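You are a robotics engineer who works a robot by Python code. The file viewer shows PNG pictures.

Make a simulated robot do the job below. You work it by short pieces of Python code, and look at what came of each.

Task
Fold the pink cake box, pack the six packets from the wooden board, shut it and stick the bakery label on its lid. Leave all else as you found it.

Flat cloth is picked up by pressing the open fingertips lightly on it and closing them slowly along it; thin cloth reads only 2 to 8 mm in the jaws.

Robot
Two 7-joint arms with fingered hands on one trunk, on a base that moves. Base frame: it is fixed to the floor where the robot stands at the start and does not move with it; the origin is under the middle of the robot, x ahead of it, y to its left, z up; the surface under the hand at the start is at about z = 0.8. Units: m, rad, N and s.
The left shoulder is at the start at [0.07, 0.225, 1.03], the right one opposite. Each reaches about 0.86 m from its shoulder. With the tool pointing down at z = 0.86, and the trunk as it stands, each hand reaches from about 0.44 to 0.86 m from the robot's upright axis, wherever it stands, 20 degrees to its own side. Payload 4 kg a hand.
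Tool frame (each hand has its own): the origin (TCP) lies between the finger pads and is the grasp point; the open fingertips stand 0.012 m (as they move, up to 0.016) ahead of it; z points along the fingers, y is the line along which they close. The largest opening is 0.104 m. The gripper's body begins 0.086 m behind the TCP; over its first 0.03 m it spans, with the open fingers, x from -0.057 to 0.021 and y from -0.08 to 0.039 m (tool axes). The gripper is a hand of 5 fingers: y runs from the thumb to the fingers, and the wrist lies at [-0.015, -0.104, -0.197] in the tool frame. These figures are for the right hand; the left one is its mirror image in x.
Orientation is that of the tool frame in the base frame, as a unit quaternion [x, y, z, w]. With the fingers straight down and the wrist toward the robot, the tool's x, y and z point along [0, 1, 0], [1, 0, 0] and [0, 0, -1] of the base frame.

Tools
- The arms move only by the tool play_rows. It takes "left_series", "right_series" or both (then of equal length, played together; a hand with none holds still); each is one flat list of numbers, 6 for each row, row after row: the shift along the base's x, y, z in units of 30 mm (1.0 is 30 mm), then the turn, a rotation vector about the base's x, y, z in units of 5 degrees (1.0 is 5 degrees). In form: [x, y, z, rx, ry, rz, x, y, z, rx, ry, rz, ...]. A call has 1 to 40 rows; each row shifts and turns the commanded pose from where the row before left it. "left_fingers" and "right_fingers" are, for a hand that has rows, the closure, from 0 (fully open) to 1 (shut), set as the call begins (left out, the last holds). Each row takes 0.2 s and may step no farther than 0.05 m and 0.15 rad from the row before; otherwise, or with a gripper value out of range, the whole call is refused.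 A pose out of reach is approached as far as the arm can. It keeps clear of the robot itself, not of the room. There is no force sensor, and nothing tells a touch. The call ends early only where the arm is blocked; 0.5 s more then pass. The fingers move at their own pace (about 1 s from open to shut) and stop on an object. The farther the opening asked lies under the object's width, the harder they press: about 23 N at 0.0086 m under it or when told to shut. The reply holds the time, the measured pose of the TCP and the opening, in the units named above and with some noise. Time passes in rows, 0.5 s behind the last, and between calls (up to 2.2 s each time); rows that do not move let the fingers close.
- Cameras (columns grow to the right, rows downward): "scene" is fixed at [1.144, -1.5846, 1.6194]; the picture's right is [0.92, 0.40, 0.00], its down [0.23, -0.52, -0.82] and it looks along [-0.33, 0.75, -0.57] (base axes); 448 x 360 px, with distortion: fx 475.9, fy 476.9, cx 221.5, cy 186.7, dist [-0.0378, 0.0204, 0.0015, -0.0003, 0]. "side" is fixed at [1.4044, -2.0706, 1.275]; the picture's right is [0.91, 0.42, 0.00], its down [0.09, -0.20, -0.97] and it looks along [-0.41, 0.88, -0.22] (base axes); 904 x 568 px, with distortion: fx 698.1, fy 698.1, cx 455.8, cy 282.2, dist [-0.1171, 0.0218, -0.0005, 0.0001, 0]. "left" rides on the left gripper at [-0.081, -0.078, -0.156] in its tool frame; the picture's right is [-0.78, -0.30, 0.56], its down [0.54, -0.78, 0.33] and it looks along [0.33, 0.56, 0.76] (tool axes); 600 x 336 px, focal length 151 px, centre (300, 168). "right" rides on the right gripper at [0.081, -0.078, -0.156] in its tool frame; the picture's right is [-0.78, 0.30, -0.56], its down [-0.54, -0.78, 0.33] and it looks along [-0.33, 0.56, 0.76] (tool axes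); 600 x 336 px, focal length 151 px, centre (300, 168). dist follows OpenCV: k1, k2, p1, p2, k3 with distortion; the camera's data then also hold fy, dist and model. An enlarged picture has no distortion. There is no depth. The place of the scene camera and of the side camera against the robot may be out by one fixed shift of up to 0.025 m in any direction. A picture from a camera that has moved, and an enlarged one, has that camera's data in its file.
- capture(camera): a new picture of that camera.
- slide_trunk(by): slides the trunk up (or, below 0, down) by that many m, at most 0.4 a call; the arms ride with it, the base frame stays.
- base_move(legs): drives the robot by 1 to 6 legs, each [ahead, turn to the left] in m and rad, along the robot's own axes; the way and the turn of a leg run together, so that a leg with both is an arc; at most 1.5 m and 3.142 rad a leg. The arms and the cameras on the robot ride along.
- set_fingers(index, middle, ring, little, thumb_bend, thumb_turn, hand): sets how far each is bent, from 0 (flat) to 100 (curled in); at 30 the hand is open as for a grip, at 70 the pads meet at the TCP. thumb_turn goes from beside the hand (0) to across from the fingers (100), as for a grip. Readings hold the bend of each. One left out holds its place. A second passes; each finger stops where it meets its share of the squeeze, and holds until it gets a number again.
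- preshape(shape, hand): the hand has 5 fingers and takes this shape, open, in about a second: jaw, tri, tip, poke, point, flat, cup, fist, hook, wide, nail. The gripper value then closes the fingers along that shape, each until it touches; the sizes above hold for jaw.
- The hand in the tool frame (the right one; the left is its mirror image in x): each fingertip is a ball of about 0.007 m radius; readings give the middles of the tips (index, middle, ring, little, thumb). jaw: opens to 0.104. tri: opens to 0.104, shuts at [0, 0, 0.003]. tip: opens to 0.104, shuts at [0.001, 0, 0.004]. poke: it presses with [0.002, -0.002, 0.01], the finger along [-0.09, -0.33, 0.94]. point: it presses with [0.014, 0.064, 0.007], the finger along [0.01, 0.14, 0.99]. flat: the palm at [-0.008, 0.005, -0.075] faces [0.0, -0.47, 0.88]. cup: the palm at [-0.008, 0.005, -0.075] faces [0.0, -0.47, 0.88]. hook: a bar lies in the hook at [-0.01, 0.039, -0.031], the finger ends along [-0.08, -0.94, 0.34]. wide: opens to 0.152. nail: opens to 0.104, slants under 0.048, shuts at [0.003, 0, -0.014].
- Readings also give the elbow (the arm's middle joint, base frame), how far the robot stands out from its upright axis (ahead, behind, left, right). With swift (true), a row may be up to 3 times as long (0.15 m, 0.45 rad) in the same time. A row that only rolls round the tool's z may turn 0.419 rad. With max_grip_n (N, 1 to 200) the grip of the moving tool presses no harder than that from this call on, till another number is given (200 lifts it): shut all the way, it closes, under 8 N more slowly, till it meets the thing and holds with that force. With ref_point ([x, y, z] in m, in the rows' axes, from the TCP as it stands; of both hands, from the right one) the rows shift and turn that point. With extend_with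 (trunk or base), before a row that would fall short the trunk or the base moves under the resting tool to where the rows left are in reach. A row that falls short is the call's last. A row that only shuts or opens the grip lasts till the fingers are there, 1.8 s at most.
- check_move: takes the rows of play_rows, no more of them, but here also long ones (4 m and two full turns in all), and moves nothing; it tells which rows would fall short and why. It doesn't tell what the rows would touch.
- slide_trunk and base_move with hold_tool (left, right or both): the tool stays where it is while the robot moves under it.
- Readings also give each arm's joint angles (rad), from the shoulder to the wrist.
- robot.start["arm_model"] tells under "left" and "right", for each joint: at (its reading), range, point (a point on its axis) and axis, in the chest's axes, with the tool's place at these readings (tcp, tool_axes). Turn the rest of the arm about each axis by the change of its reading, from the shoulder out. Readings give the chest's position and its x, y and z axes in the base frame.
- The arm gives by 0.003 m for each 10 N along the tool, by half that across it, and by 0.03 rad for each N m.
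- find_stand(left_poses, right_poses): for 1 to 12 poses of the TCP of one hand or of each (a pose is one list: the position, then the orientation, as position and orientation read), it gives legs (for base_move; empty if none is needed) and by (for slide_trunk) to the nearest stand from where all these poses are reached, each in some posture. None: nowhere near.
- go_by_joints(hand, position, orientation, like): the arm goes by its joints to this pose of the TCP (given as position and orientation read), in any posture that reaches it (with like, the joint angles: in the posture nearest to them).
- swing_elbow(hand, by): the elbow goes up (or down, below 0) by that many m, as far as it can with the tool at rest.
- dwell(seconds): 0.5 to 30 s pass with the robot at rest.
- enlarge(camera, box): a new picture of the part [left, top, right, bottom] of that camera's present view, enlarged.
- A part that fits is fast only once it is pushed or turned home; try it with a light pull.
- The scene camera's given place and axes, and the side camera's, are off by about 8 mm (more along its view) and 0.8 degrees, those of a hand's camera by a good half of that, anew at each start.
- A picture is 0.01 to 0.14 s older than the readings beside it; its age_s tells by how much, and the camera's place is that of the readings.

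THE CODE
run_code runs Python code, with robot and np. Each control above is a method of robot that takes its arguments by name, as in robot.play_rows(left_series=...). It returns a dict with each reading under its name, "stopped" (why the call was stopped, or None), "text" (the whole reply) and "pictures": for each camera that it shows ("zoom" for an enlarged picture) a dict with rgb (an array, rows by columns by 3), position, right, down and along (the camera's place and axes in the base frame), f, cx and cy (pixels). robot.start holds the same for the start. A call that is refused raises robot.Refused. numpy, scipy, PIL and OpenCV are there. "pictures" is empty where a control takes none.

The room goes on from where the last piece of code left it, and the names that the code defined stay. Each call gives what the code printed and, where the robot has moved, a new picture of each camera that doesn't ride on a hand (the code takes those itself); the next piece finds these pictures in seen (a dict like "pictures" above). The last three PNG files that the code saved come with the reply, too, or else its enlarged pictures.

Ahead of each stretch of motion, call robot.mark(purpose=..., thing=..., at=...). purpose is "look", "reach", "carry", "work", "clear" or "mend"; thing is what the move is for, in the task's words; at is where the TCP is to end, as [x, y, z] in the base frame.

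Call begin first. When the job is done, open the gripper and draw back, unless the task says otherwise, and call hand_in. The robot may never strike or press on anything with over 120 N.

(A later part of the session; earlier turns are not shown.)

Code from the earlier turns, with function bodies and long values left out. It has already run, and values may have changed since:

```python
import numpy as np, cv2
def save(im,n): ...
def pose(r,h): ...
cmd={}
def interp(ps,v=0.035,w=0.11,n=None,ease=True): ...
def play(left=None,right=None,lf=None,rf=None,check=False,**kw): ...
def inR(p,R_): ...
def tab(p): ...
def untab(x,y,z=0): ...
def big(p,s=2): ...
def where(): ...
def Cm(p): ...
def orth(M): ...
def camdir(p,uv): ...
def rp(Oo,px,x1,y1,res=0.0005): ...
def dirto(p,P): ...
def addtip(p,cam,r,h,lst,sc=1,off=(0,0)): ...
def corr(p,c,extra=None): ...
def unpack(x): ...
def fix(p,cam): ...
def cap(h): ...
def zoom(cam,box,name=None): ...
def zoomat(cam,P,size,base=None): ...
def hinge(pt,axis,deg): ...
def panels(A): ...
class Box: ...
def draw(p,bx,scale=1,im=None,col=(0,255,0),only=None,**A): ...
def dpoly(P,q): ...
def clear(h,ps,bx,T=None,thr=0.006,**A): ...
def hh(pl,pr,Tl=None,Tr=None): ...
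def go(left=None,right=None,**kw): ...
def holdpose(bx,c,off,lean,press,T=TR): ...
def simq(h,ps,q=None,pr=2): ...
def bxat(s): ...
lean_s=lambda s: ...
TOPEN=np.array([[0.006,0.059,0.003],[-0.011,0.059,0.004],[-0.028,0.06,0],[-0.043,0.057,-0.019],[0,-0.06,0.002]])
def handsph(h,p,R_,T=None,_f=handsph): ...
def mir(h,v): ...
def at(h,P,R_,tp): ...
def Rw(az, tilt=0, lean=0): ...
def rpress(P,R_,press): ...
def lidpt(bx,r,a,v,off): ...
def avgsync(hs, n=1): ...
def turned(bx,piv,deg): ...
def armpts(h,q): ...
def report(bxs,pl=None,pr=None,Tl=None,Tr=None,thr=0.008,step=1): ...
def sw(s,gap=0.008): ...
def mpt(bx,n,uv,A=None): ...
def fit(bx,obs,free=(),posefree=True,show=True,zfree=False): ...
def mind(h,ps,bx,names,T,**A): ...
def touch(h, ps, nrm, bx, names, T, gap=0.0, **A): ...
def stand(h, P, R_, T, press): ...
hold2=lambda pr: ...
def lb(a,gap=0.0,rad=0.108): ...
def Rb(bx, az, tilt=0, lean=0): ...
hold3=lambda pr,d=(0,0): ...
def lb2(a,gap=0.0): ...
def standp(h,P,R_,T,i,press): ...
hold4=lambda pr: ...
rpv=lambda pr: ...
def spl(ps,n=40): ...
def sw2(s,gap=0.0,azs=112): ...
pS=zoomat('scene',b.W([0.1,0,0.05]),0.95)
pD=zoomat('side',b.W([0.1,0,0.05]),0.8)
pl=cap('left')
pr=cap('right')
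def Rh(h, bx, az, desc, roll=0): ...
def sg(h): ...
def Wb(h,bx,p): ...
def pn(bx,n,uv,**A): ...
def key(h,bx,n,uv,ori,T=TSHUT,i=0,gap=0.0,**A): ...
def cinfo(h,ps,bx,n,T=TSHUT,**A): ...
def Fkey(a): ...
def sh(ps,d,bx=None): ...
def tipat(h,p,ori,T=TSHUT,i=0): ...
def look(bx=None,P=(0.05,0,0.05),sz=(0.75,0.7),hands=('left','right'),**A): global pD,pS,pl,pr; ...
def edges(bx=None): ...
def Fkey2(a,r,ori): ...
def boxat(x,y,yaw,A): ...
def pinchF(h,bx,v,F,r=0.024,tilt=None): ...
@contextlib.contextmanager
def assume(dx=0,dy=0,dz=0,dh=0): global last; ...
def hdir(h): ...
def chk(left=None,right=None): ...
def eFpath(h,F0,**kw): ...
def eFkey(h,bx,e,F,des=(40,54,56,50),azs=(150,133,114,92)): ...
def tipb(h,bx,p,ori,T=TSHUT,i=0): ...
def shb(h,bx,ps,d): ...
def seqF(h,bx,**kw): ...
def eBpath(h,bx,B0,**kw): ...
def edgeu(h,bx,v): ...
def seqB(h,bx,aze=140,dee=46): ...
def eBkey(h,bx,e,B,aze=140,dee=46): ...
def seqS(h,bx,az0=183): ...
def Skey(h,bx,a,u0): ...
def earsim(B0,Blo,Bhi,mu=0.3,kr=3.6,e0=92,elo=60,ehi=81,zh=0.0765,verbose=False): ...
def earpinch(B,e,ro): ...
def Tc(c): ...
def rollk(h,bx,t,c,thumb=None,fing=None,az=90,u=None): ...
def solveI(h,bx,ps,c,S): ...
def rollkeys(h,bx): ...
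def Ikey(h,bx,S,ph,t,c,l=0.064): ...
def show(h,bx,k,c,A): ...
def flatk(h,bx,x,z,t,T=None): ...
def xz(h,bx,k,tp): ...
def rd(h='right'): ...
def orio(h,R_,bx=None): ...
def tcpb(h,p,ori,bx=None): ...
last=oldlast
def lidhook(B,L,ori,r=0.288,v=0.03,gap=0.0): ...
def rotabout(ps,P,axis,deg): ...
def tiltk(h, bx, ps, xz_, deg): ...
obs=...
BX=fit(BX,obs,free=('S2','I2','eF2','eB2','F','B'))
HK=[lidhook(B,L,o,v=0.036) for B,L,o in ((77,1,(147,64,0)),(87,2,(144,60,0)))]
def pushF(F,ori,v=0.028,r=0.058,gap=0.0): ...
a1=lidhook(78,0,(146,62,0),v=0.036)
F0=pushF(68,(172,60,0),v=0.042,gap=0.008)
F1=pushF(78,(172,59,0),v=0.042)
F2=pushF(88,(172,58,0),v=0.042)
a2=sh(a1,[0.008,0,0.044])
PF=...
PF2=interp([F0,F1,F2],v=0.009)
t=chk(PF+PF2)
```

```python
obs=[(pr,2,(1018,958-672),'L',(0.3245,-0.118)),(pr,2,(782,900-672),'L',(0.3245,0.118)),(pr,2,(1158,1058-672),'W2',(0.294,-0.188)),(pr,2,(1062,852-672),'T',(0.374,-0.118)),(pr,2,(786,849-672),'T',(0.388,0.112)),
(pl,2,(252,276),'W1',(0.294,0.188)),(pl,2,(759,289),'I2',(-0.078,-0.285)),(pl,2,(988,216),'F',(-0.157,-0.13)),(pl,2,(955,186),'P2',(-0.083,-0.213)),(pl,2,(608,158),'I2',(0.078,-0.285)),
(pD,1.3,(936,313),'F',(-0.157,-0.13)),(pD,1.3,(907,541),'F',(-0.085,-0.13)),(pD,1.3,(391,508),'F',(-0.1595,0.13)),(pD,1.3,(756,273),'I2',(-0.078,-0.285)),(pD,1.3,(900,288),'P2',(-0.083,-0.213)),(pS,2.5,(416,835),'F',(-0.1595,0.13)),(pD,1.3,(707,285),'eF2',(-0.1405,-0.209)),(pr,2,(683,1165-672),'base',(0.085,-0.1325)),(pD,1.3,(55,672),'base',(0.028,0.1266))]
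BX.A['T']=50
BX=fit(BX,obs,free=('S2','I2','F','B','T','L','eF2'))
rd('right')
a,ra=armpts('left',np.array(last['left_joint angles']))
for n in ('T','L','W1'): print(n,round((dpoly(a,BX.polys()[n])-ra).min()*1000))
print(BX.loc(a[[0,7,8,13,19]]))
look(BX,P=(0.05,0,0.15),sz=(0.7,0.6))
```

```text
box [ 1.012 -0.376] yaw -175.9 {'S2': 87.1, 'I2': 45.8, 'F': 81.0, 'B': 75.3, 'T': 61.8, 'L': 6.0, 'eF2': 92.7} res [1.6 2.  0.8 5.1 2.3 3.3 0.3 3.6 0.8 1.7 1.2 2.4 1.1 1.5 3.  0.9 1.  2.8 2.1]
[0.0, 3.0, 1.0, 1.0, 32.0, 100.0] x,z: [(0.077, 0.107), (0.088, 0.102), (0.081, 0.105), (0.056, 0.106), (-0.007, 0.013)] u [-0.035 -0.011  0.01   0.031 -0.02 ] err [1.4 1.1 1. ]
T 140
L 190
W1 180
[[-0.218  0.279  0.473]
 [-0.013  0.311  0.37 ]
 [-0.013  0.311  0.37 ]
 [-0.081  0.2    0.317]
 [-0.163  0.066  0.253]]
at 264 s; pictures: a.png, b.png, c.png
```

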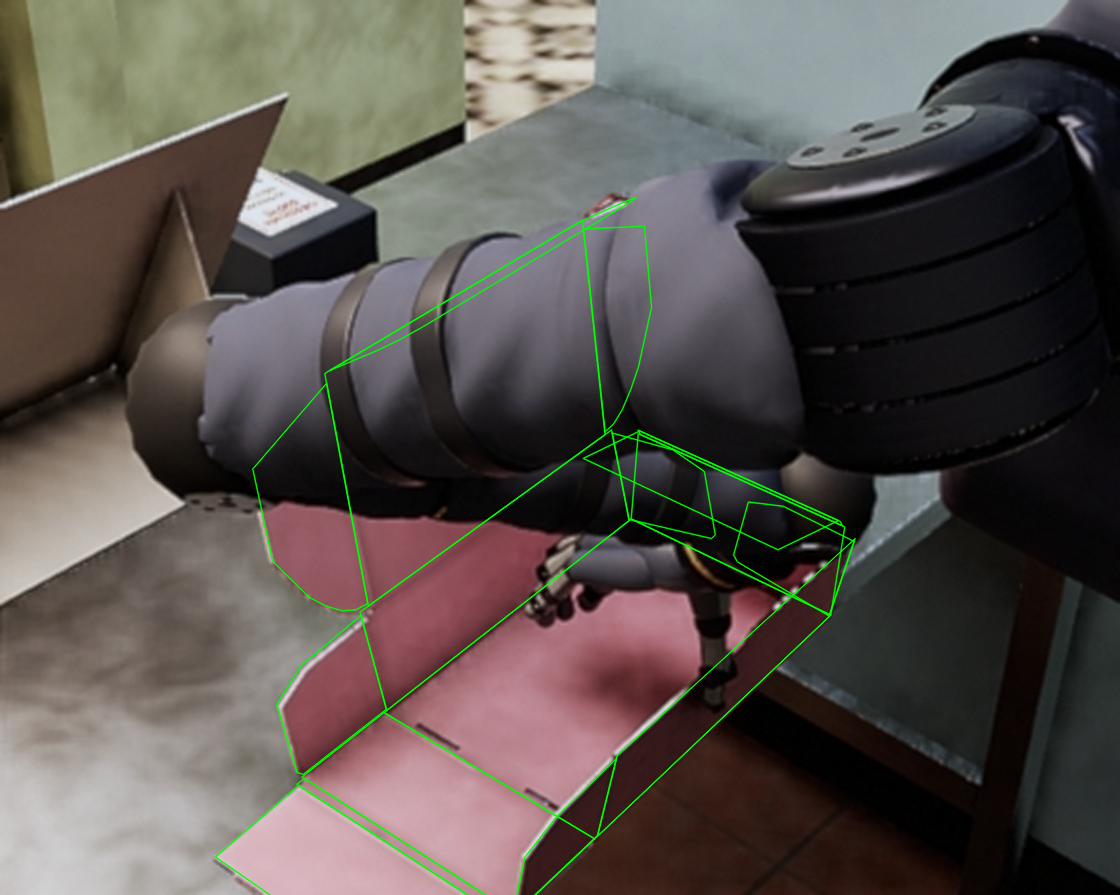

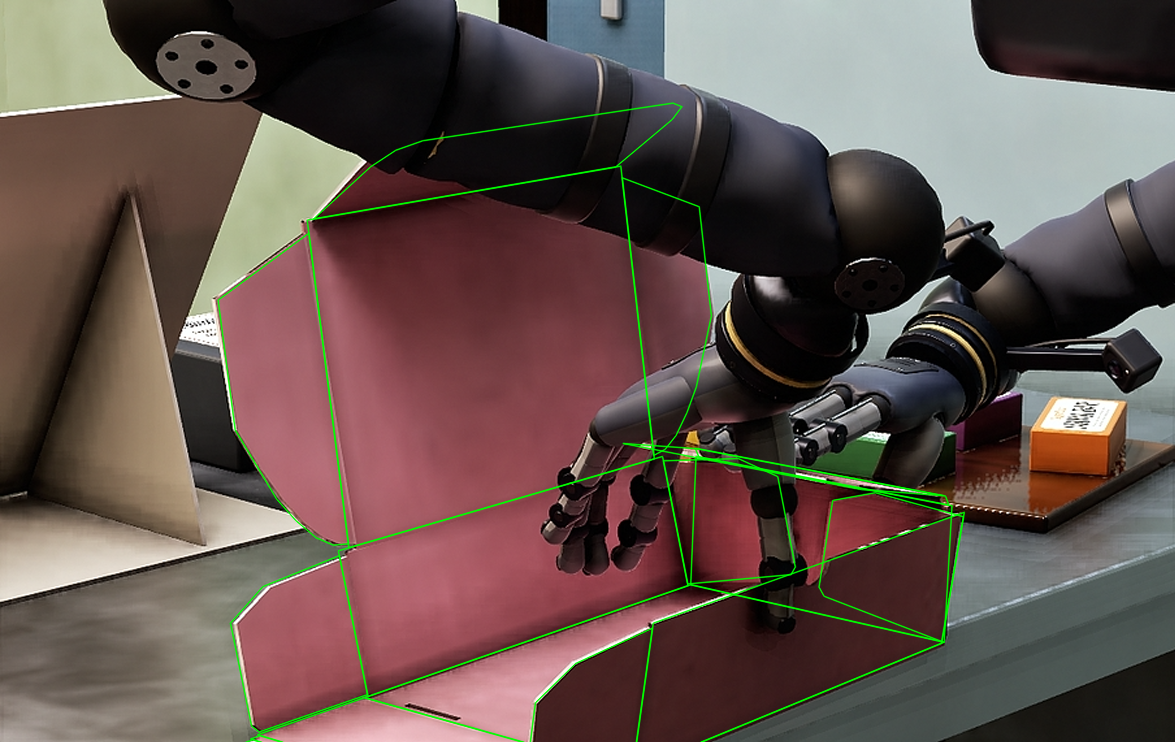

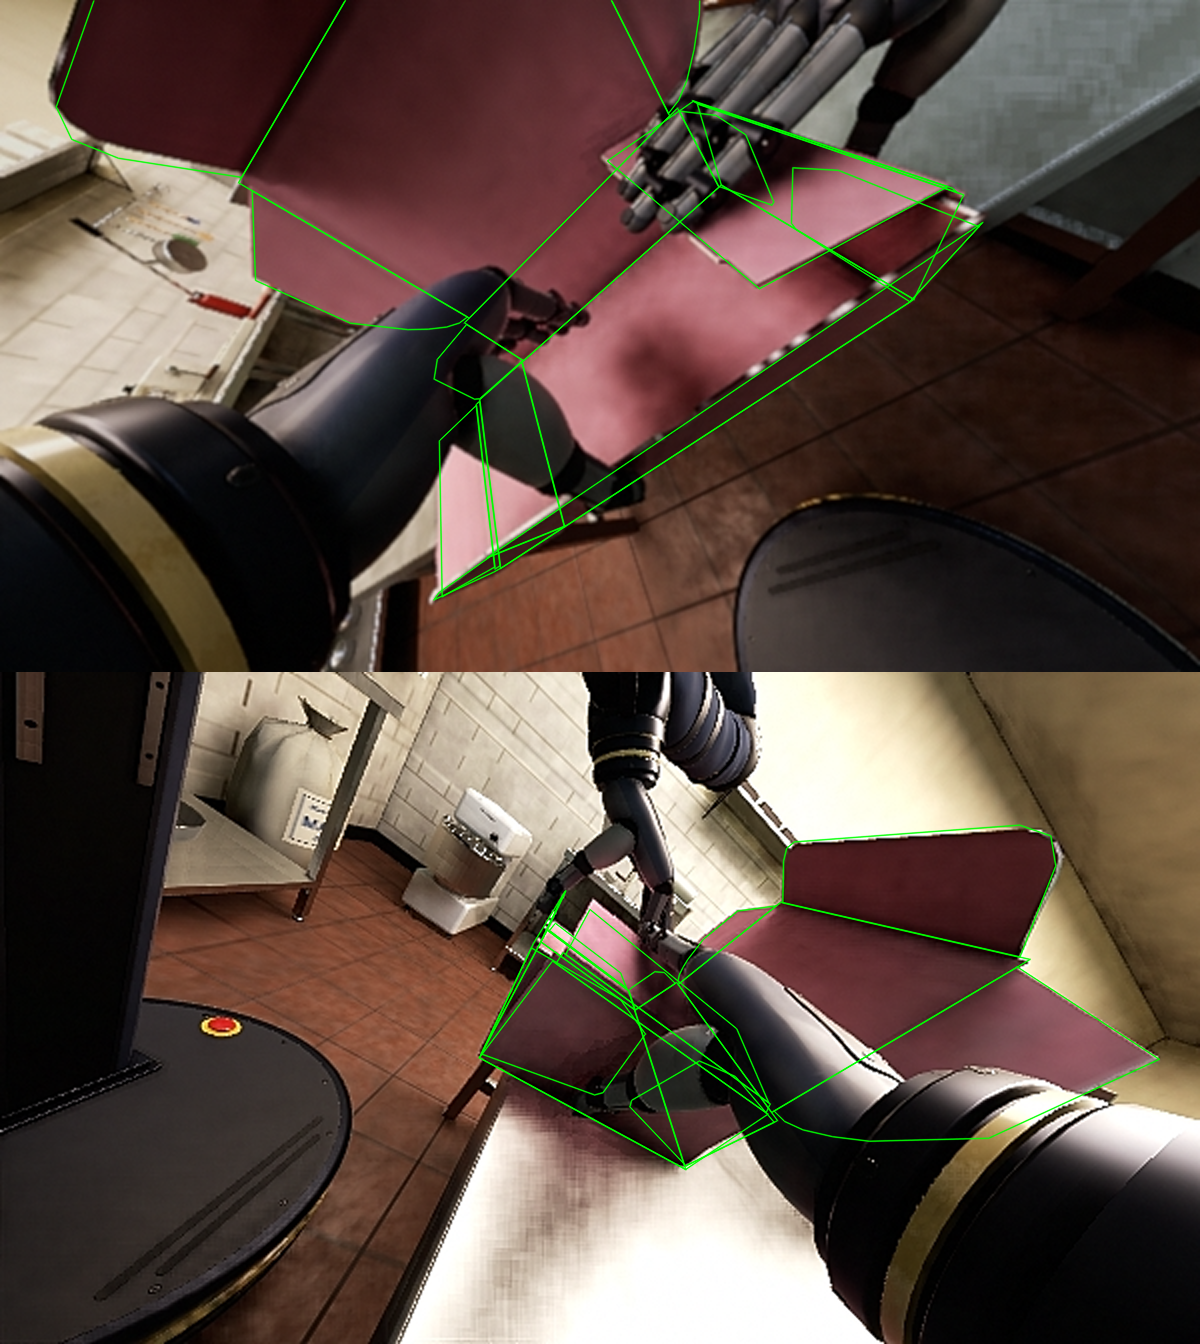

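```python
pD=zoomat('side',BX.W((0,-0.12,0.05)),0.3); save(draw(pD,BX,1.3,only=('eB2','eF2','I2','B')),'b'); save(big(pD,1.3),'a')
pl=zoom('left',[280,30,520,165]); save(big(pl,2),'c')
q=BX.loc(BX.polys()['I2']); print('I2 x,z',[(round(0.1325+p[1],4),round(p[2],4)) for p in q]); edges()
print(orio('right',cmd['right'][1]),BX.loc(cmd['right'][0]),last['right_fingertips'])
for k,c,S in rollkeys('right',BX): print(c,S,orio('right',k[1]),xz('right',BX,k,[0,0,0]),xz('right',BX,k,Tc(c)[4]),xz('right',BX,k,Tc(c)[1]))
```

```text
I2 x,z [(np.float64(-0.0004), np.float64(0.0795)), (np.float64(-0.0004), np.float64(0.0795)), (np.float64(0.0697), np.float64(0.0958)), (np.float64(0.0697), np.float64(0.0958))]
table edge u: [(-0.285, np.float64(-0.076)), (-0.2, np.float64(-0.07)), (-0.13, np.float64(-0.065)), (0, np.float64(-0.056)), (0.13, np.float64(-0.046)), (0.2, np.float64(-0.041)), (0.285, np.float64(-0.035))]
[88.  28.7 -0.2] [-0.022 -0.122  0.033] [[0.0121, 0.0958, -0.0241], [-0.0122, 0.101, -0.0135], [-0.0326, 0.0963, -0.0206], [-0.0533, 0.0758, -0.0357], [-0.0002, -0.0274, 0.0073]]
0.4 46 [100.   16.2  -0. ] (-0.154, 0.056) (-0.177, 0.024) (-0.125, 0.078)
0.4 55 [97.  10.2 -0. ] (-0.113, 0.062) (-0.132, 0.029) (-0.085, 0.088)
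0.4 62 [93.   4.2  0. ] (-0.061, 0.075) (-0.077, 0.039) (-0.035, 0.103)
0.4 85 [90.   2.2  0. ] (0.003, 0.082) (-0.012, 0.046) (0.028, 0.112)
0.46 88 [90.  17.2 -0. ] (0.012, 0.076) (-0.01, 0.047) (0.042, 0.096)
0.5 89 [90.  33.2 -0. ] (0.018, 0.068) (-0.009, 0.047) (0.05, 0.077)
0.6 89 [90.  48.2 -0. ] (0.017, 0.054) (-0.009, 0.042) (0.046, 0.054)
0.73 89 [90.  56.2  0. ] (0.012, 0.039) (-0.009, 0.032) (0.034, 0.034)
0.92 90 [90.  60.2  0. ] (0.004, 0.028) (-0.008, 0.025) (0.015, 0.024)
at 267 s; pictures: b.png, a.png, c.png
```

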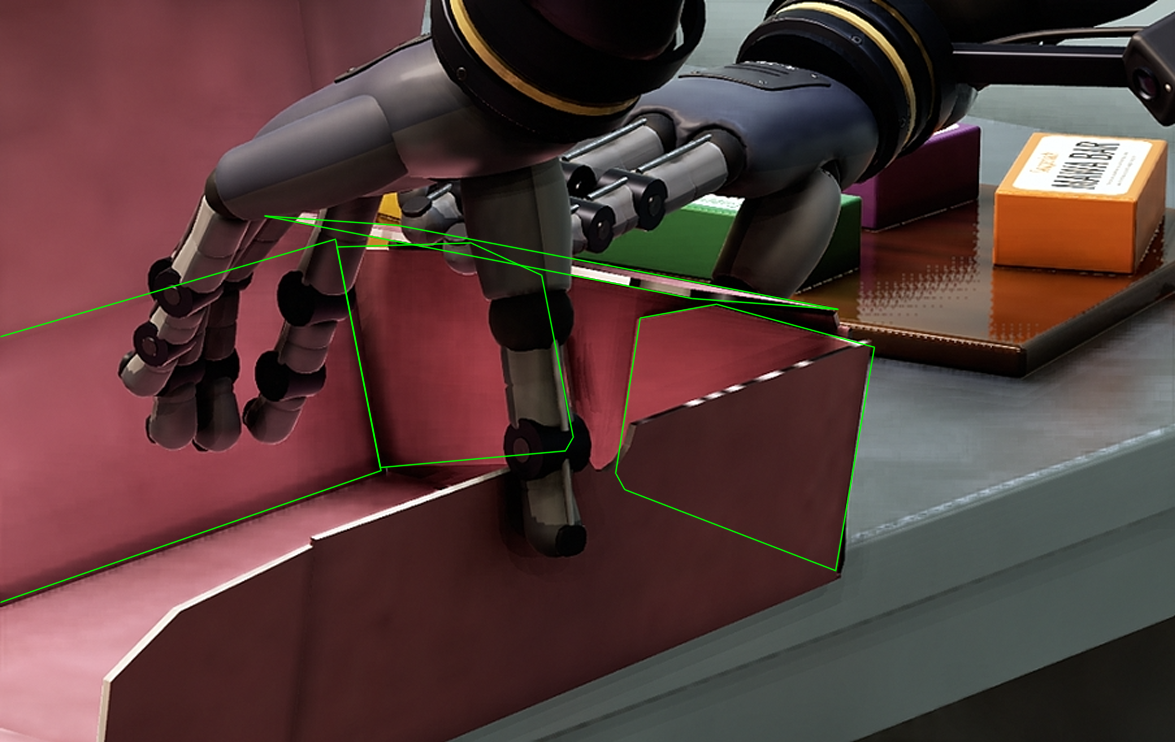

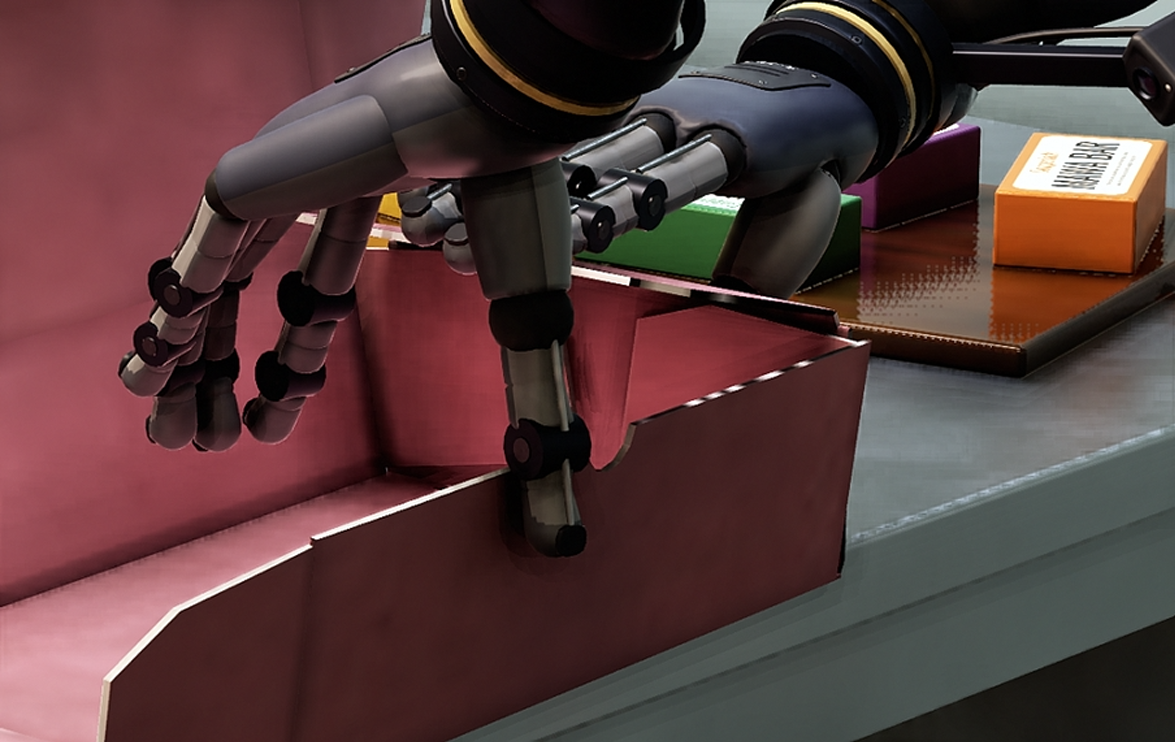

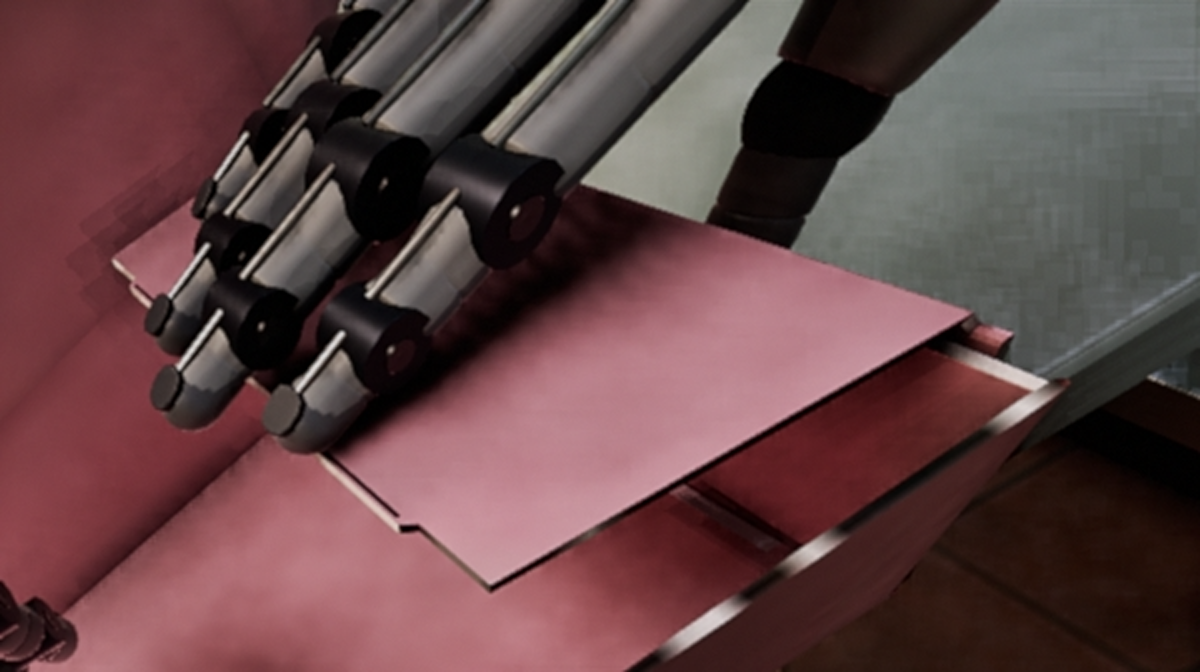

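```python
BX.A.update(F=82,B=77,L=4,eF2=91,eB2=90,S2=88,P2=38,I2=41)
Tl_=np.array(last['left_fingertips'])*[-1,1,1]; print(Tl_)
print('now',BX.loc(cmd['left'][0]),orio('left',cmd['left'][1]),clear('left',pose(last,'left'),BX,None,0.01))
def holdF(z,ori,v=0.036,F=82):
    k=tcpb('left',(-0.05,v,z),ori); return touch('left',k,-BX.R[:,0],BX,['F'],TOPEN,0.0,F=F)
def holdF(z,ori,v=0.036,F=82):
    k=tcpb('left',(-0.10,v,z),ori)
    for i in range(40):
        P,r,lab=handsph('left',*k,TOPEN); m=np.array([l.startswith('th') for l in lab]); d=(dpoly(P[m],BX.polys(F=F)['F'])-r[m]).min()
        if d<2e-4: break
        k=sh(k,[d*0.8,0,0])
    return k
LH=[holdF(z,o) for z,o in ((0.045,(173,59,0)),(0.025,(174,61,0)),(0.0115,(175,62,0)))]
LH.append(sh(LH[-1],[0,0,-0.006]))
for k in LH: print(BX.loc(k[0]),clear('left',k,BX,TOPEN,0.012),hh(k,cmd['right'],TOPEN))
PLH=interp([cmd['left']]+LH,v=0.014); print(len(PLH),chk(PLH))
# right: rigid roll about the top crease
Tr_=np.array(last['right_fingertips'])
def edgexz(ph,S=90):
    q=BX.loc(BX.polys(S2=S,P2=ph/2,I2=ph/2)['I2'])[2]; return np.array([0.1325+q[1],q[2]])
E0=edgexz(79,88); print('edge now',E0)
pm=pose(last,'right'); ctool=pm[1].T@(Wb('right',BX,(-0.011,0.1325-E0[0],E0[1]))-pm[0]); print('contact in tool',ctool)
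def rigidk(ph,t,S=89.5,push=0.002,slip=0.0):
    e=edgexz(ph,S); n=np.array([-np.sin(np.radians(ph+S-180)),-np.cos(np.radians(ph+S-180))]); e=e+n*push
    R_=Rh('right',BX,89,62.2-t,0); return (Wb('right',BX,(-0.011,0.1325-e[0],e[1]))-R_@(ctool+slip*np.array([0,0.58,0.81])),R_)
RK=[(ph,rigidk(ph,t)) for ph,t in ((90,26),(105,15),(120,4),(135,-6),(145,-12),(150,-15))]
for ph,k in RK: print(ph,xz('right',BX,k,Tr_[4]),xz('right',BX,k,Tr_[1]),clear('right',k,BX,None,0.01,S2=89.5,P2=ph/2,I2=ph/2),hh(LH[-1],k,TOPEN))
PRK=interp([cmd['right']]+[k for _,k in RK],v=0.012,w=0.09); print(len(PRK),chk(None,PRK)); simq('right',PRK,pr=4);
```

```text
[[ 0.005  0.054  0.004]
 [-0.011  0.059  0.005]
 [-0.028  0.059 -0.   ]
 [-0.043  0.056 -0.018]
 [-0.001 -0.06   0.001]]
now [-0.05   0.036  0.064] [173.2  58.    0. ] {'F:thtip': 0, 'F:th': 0}
[-0.055  0.036  0.045] {'F:thtip': 10, 'F:th': 0} (51, 'f0', 'f1tip')
[-0.064  0.036  0.025] {'F:th': 0} (53, 'f0', 'f1tip')
[-0.072  0.036  0.011] {'base:f1tip': 0, 'base:f2tip': 4, 'base:f0tip': 1, 'F:th': 0, 'table:f1tip': 2} (57, 'f0', 'f1tip')
[-0.072  0.036  0.005] {'base:f1tip': -6, 'base:f2tip': -2, 'base:f0tip': -5, 'F:th': -2, 'table:f1tip': -4} (58, 'f0', 'f1tip')
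6 every row is in reach
edge now [0.072 0.095]
contact in tool [-0.011  0.084 -0.018]
90 (-0.013, 0.006) (0.093, 0.081) {'base:thtip': 6, 'eF2:thtip': 9, 'S2:thtip': 5, 'I2:f3tip': 3, 'I2:f1tip': 4, 'I2:f2tip': 2, 'I2:f0': 7, 'I2:f2': 7, 'I2:f3': 7, 'I2:f0tip': 4, 'I2:f1': 9, 'table:thtip': 1} (51, 'f0', 'f1tip')
105 (-0.027, 0.005) (0.092, 0.059) {'I2:f3tip': 2, 'I2:f1tip': 4, 'I2:f2tip': 2, 'I2:f0': 7, 'I2:f2': 7, 'I2:f3': 5, 'I2:f0tip': 3, 'I2:f1': 9, 'table:thtip': 0} (50, 'f0', 'f1tip')
120 (-0.043, 0.007) (0.084, 0.037) {'P2:f3': 6, 'I2:f3tip': 1, 'I2:f1tip': 4, 'I2:f2tip': 2, 'I2:f0': 5, 'I2:f2': 6, 'I2:f3': 2, 'I2:f0tip': 3, 'I2:f1': 9, 'table:thtip': 2} (57, 'f0', 'f1tip')
135 (-0.058, 0.011) (0.072, 0.019) {'eF2:f0': 10, 'eB2:f3': 4, 'S2:f3': 6, 'P2:palm': 8, 'P2:f0': 6, 'P2:f2': 6, 'P2:f3': 0, 'I2:f3tip': -1, 'I2:palm': 8, 'I2:f1tip': 4, 'I2:f2tip': 2, 'I2:f0': 4, 'I2:f2': 5, 'I2:f3': -1, 'I2:f0tip': 3, 'I2:f1': 8, 'table:thtip': 6} (69, 'f0', 'f1tip')
145 (-0.068, 0.015) (0.062, 0.009) {'base:f1tip': 1, 'base:f2tip': 8, 'eF2:palm': 10, 'eF2:f0': 4, 'eB2:f3': -1, 'S2:palm': 7, 'S2:f0': 7, 'S2:f2': 8, 'S2:f3': 1, 'P2:palm': 5, 'P2:f0': 1, 'P2:f2': 1, 'P2:f3': -5, 'P2:f1': 6, 'I2:f3tip': -3, 'I2:palm': 5, 'I2:f1tip': 4, 'I2:f2tip': 2, 'I2:f0': 1, 'I2:f2': 1, 'I2:f3': -5, 'I2:f0tip': 2, 'I2:f1': 6, 'table:f1tip': 3} (80, 'f0', 'f1tip')
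150 (-0.073, 0.017) (0.056, 0.004) {'base:f1tip': -4, 'base:f2tip': 4, 'base:f0tip': 8, 'eF2:palm': 9, 'eF2:f0': 2, 'eB2:f2': 9, 'eB2:f3': -4, 'S2:palm': 6, 'S2:f0': 5, 'S2:f2': 5, 'S2:f3': -2, 'S2:f1': 9, 'P2:palm': 4, 'P2:f0': -1, 'P2:f2': -1, 'P2:f3': -7, 'P2:f1': 4, 'I2:f3tip': -4, 'I2:palm': 4, 'I2:f1tip': 4, 'I2:f2tip': 2, 'I2:f0': -2, 'I2:f2': -1, 'I2:f3': -7, 'I2:f0tip': 2, 'I2:f1': 4, 'table:f1tip': -1} (85, 'f0', 'f1tip')
11 every row is in reach
0 [ 0.52  0.77 -1.14  1.32 -0.81  1.04  1.19] 0.0 0.97 elb [ 0.201 -0.442  1.107] wr [ 0.436 -0.317  0.947] 0.53
4 [ 0.65  0.84 -1.3   1.53 -1.19  0.83  1.59] 0.0 0.99 elb [ 0.217 -0.458  1.137] wr [ 0.43  -0.285  0.992] 0.49
8 [ 0.72  0.83 -1.34  1.67 -1.71  0.91  2.09] 0.0 0.85 elb [ 0.229 -0.456  1.144] wr [ 0.425 -0.246  1.027] 0.46
10 [ 0.69  0.81 -1.28  1.7  -1.9   1.03  2.21] 0.0 0.79 elb [ 0.227 -0.451  1.136] wr [ 0.422 -0.231  1.036] 0.452
at 270 s; pictures: scene, side
```

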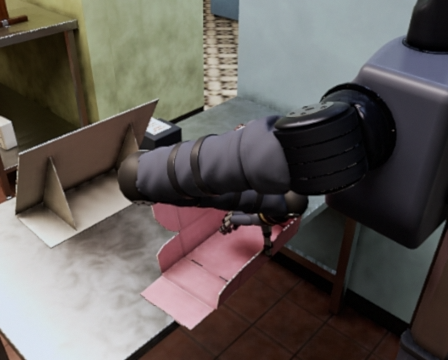

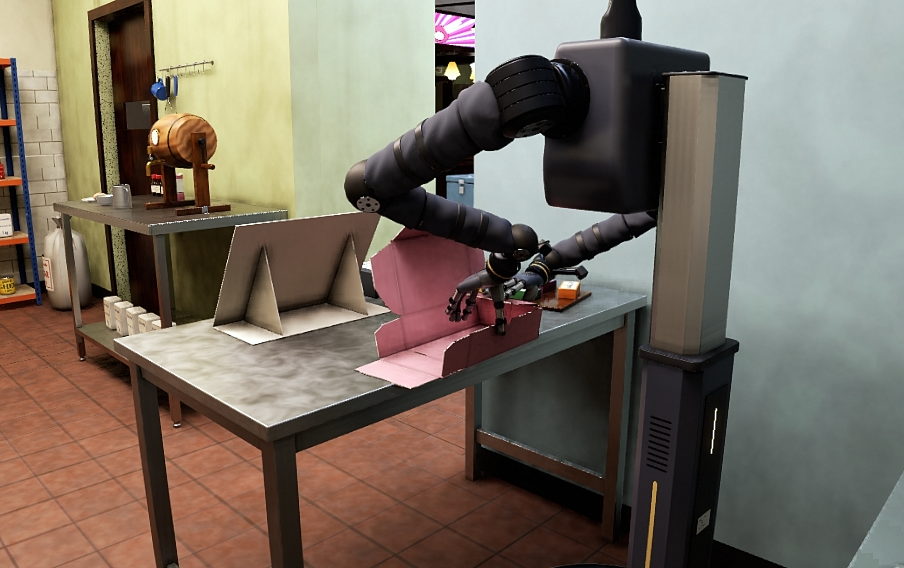

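```python
RK=[(ph,rigidk(ph,t)) for ph,t in ((90,22),(105,9),(112,3),(122,-5),(135,-16),(143,-22))]
for ph,k in RK: print(ph,xz('right',BX,k,Tr_[4]),xz('right',BX,k,Tr_[1]),{a:b for a,b in clear('right',k,BX,None,0.012,S2=89.5,P2=ph/2,I2=ph/2).items() if not a.startswith('I2')},hh(LH[-1],k,TOPEN))
PRK=interp([cmd['right']]+[k for _,k in RK],v=0.012,w=0.09); print(len(PRK),chk(None,PRK))
robot.mark(purpose='work',thing='pink cake box: hold the base and the front wall',at=list(map(float,LH[-1][0])))
play(PLH)
robot.mark(purpose='work',thing='pink cake box: roll the right inner wall over the ears',at=list(map(float,RK[2][1][0])))
play(None,interp([cmd['right']]+[k for _,k in RK[:3]],v=0.009,w=0.075))
rd('right'); BX.A.update(S2=89.5,P2=56,I2=56)
look(BX,P=(0.0,-0.08,0.05),sz=(0.4,0.35))
```

```text
90 (-0.018, 0.013) (0.094, 0.08) {'S2:thtip': 10, 'table:thtip': 7} (51, 'f0', 'f1tip')
105 (-0.032, 0.016) (0.092, 0.057) {'table:thtip': 11} (50, 'f0', 'f1tip')
112 (-0.039, 0.019) (0.089, 0.046) {} (53, 'f0', 'f1tip')
122 (-0.048, 0.023) (0.082, 0.032) {} (59, 'f0', 'f1tip')
135 (-0.058, 0.031) (0.071, 0.016) {'base:f1tip': 8, 'table:f1tip': 10} (70, 'f0', 'f1tip')
143 (-0.065, 0.036) (0.062, 0.007) {'base:f1tip': -1, 'base:f2tip': 8, 'base:f0tip': 11, 'P2:f3': 10, 'table:f1tip': 2} (77, 'f0', 'f1tip')
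12 every row is in reach
left pos [ 0.893 -0.74   0.812] err mm [0.4 1.7 4.8] rot [ 0.6  0.8 -0. ] w 0.0954 q [ 1.02  0.25 -2.21  1.94  0.15 -1.54  2.21] elb [ 0.783 -0.984  1.138]
right pos [ 0.89  -0.554  0.832] err mm [ 0.1 -0.3  3.2] rot [-1.   0.3 -0.3] w 0.1127 q [ 0.77  0.87 -1.42  1.63 -1.38  0.78  1.85] elb [ 1.16  -0.325  1.158]
[0.0, 0.0, 1.0, 1.0, 32.0, 100.0] x,z: [(0.082, 0.062), (0.091, 0.054), (0.084, 0.059), (0.062, 0.072), (-0.038, 0.022)] u [-0.033 -0.013  0.011  0.031 -0.021] err [-0.2  0.3  3.2]
at 276 s; pictures: scene, side, a.png, b.png, c.png
```

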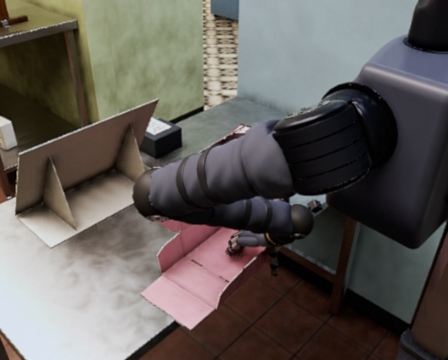

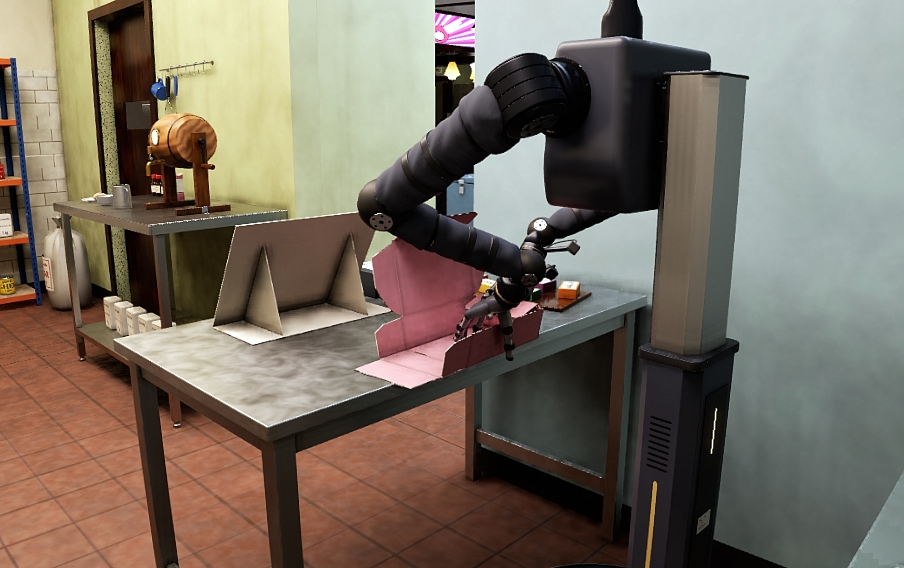

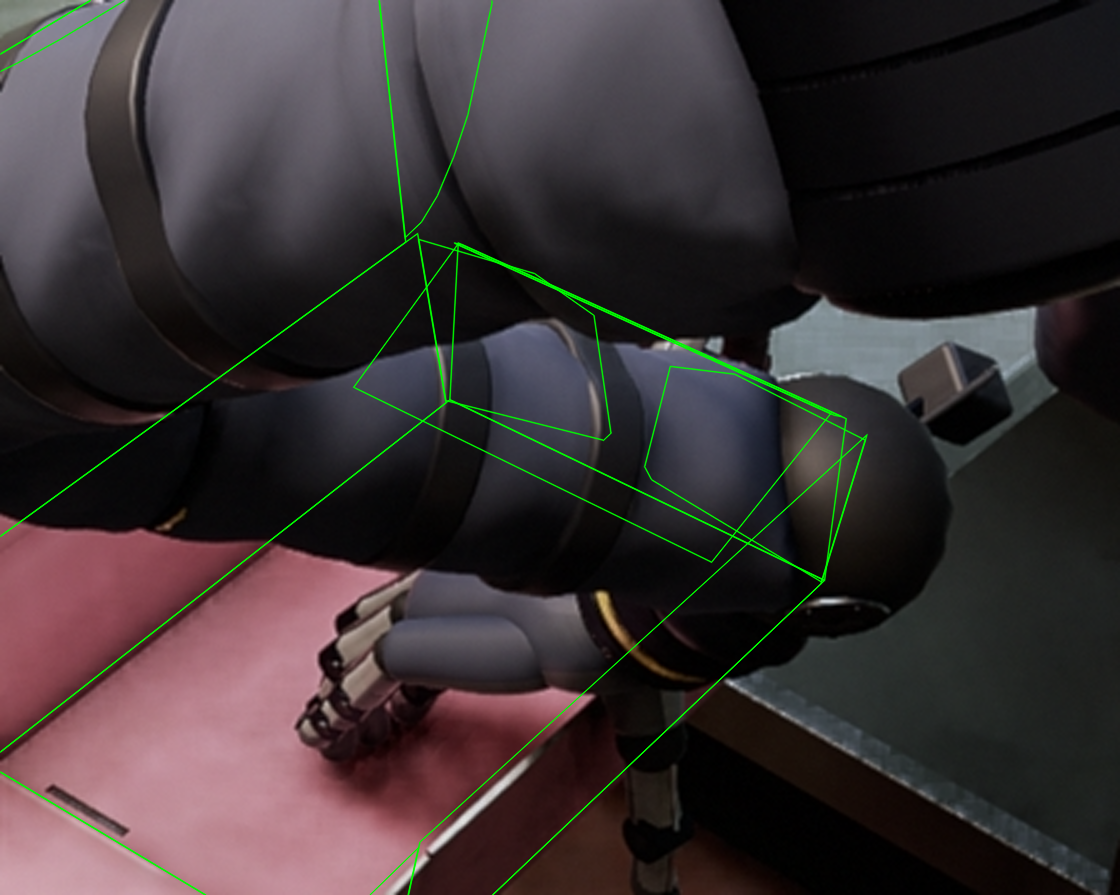

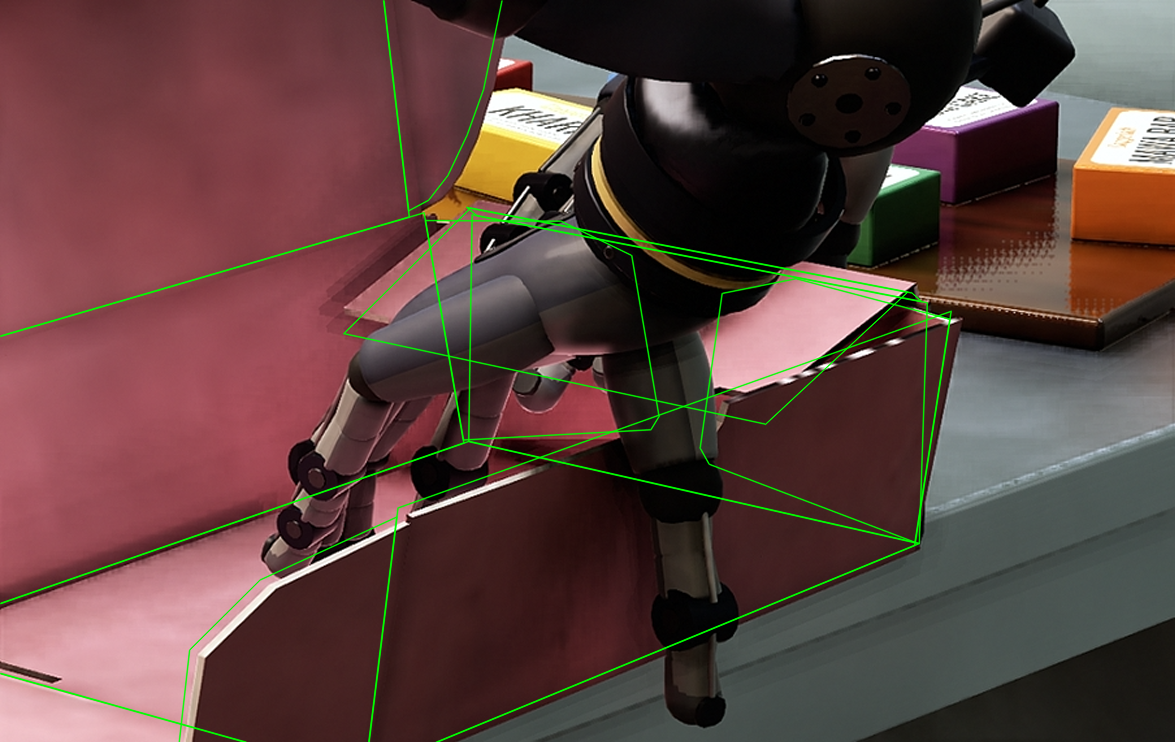

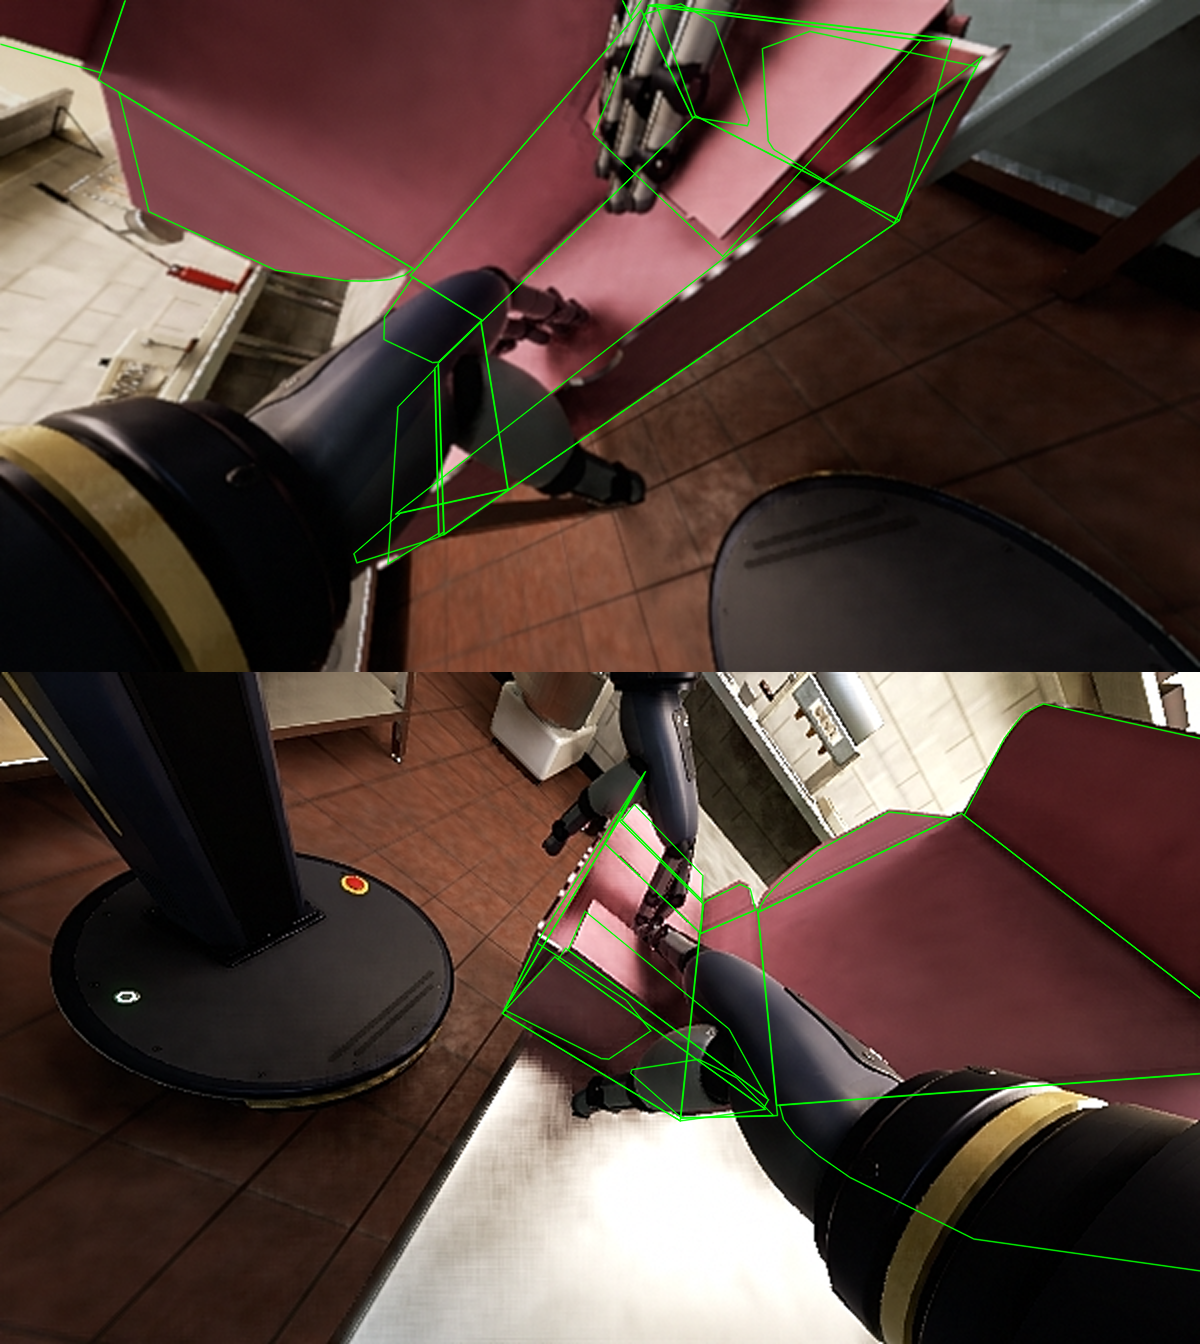

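```python
pl2=zoom('left',[280,0,520,135]); save(big(pl2,2),'c')
pr2=zoom('right',[230,80,410,230]); save(big(pr2,2),'a')
obs=[(pl,2,(722,238),'I2',(-0.078,-0.285)),(pD,1.3,(345,312),'I2',(0.078,-0.285)),(pD,1.3,(915,283),'I2',(-0.0815,-0.213)),(pl,2,(968,18),'S2',(-0.085,-0.2065)),(pD,1.3,(961,320),'F',(-0.157,-0.13)),(pl,2,(1006,46),'F',(-0.157,-0.13)),(pD,1.3,(410,517),'F',(-0.1595,0.13)),(pD,1.3,(919,547),'F',(-0.085,-0.13))]
b=fit(BX,obs,free=('S2','P2','I2','F'),posefree=False)
print(clear('left',pose(last,'left'),b,None,0.012))
pD=zoomat('side',BX.W((0,-0.12,0.05)),0.3); save(draw(pD,b,1.3,only=('eB2','eF2','I2','B','P2')),'b')
```

```text
box [ 1.012 -0.376] yaw -175.9 {'S2': 86.9, 'P2': 42.9, 'I2': 66.7, 'F': 79.0} res [1.3 1.5 0.6 1.9 0.9 4.6 1.1 1.6]
{'base:f1tip': 1, 'base:f2tip': 5, 'base:f0tip': 2, 'F:th': -5, 'table:f1tip': 3}
at 281 s; pictures: c.png, a.png, b.png
```

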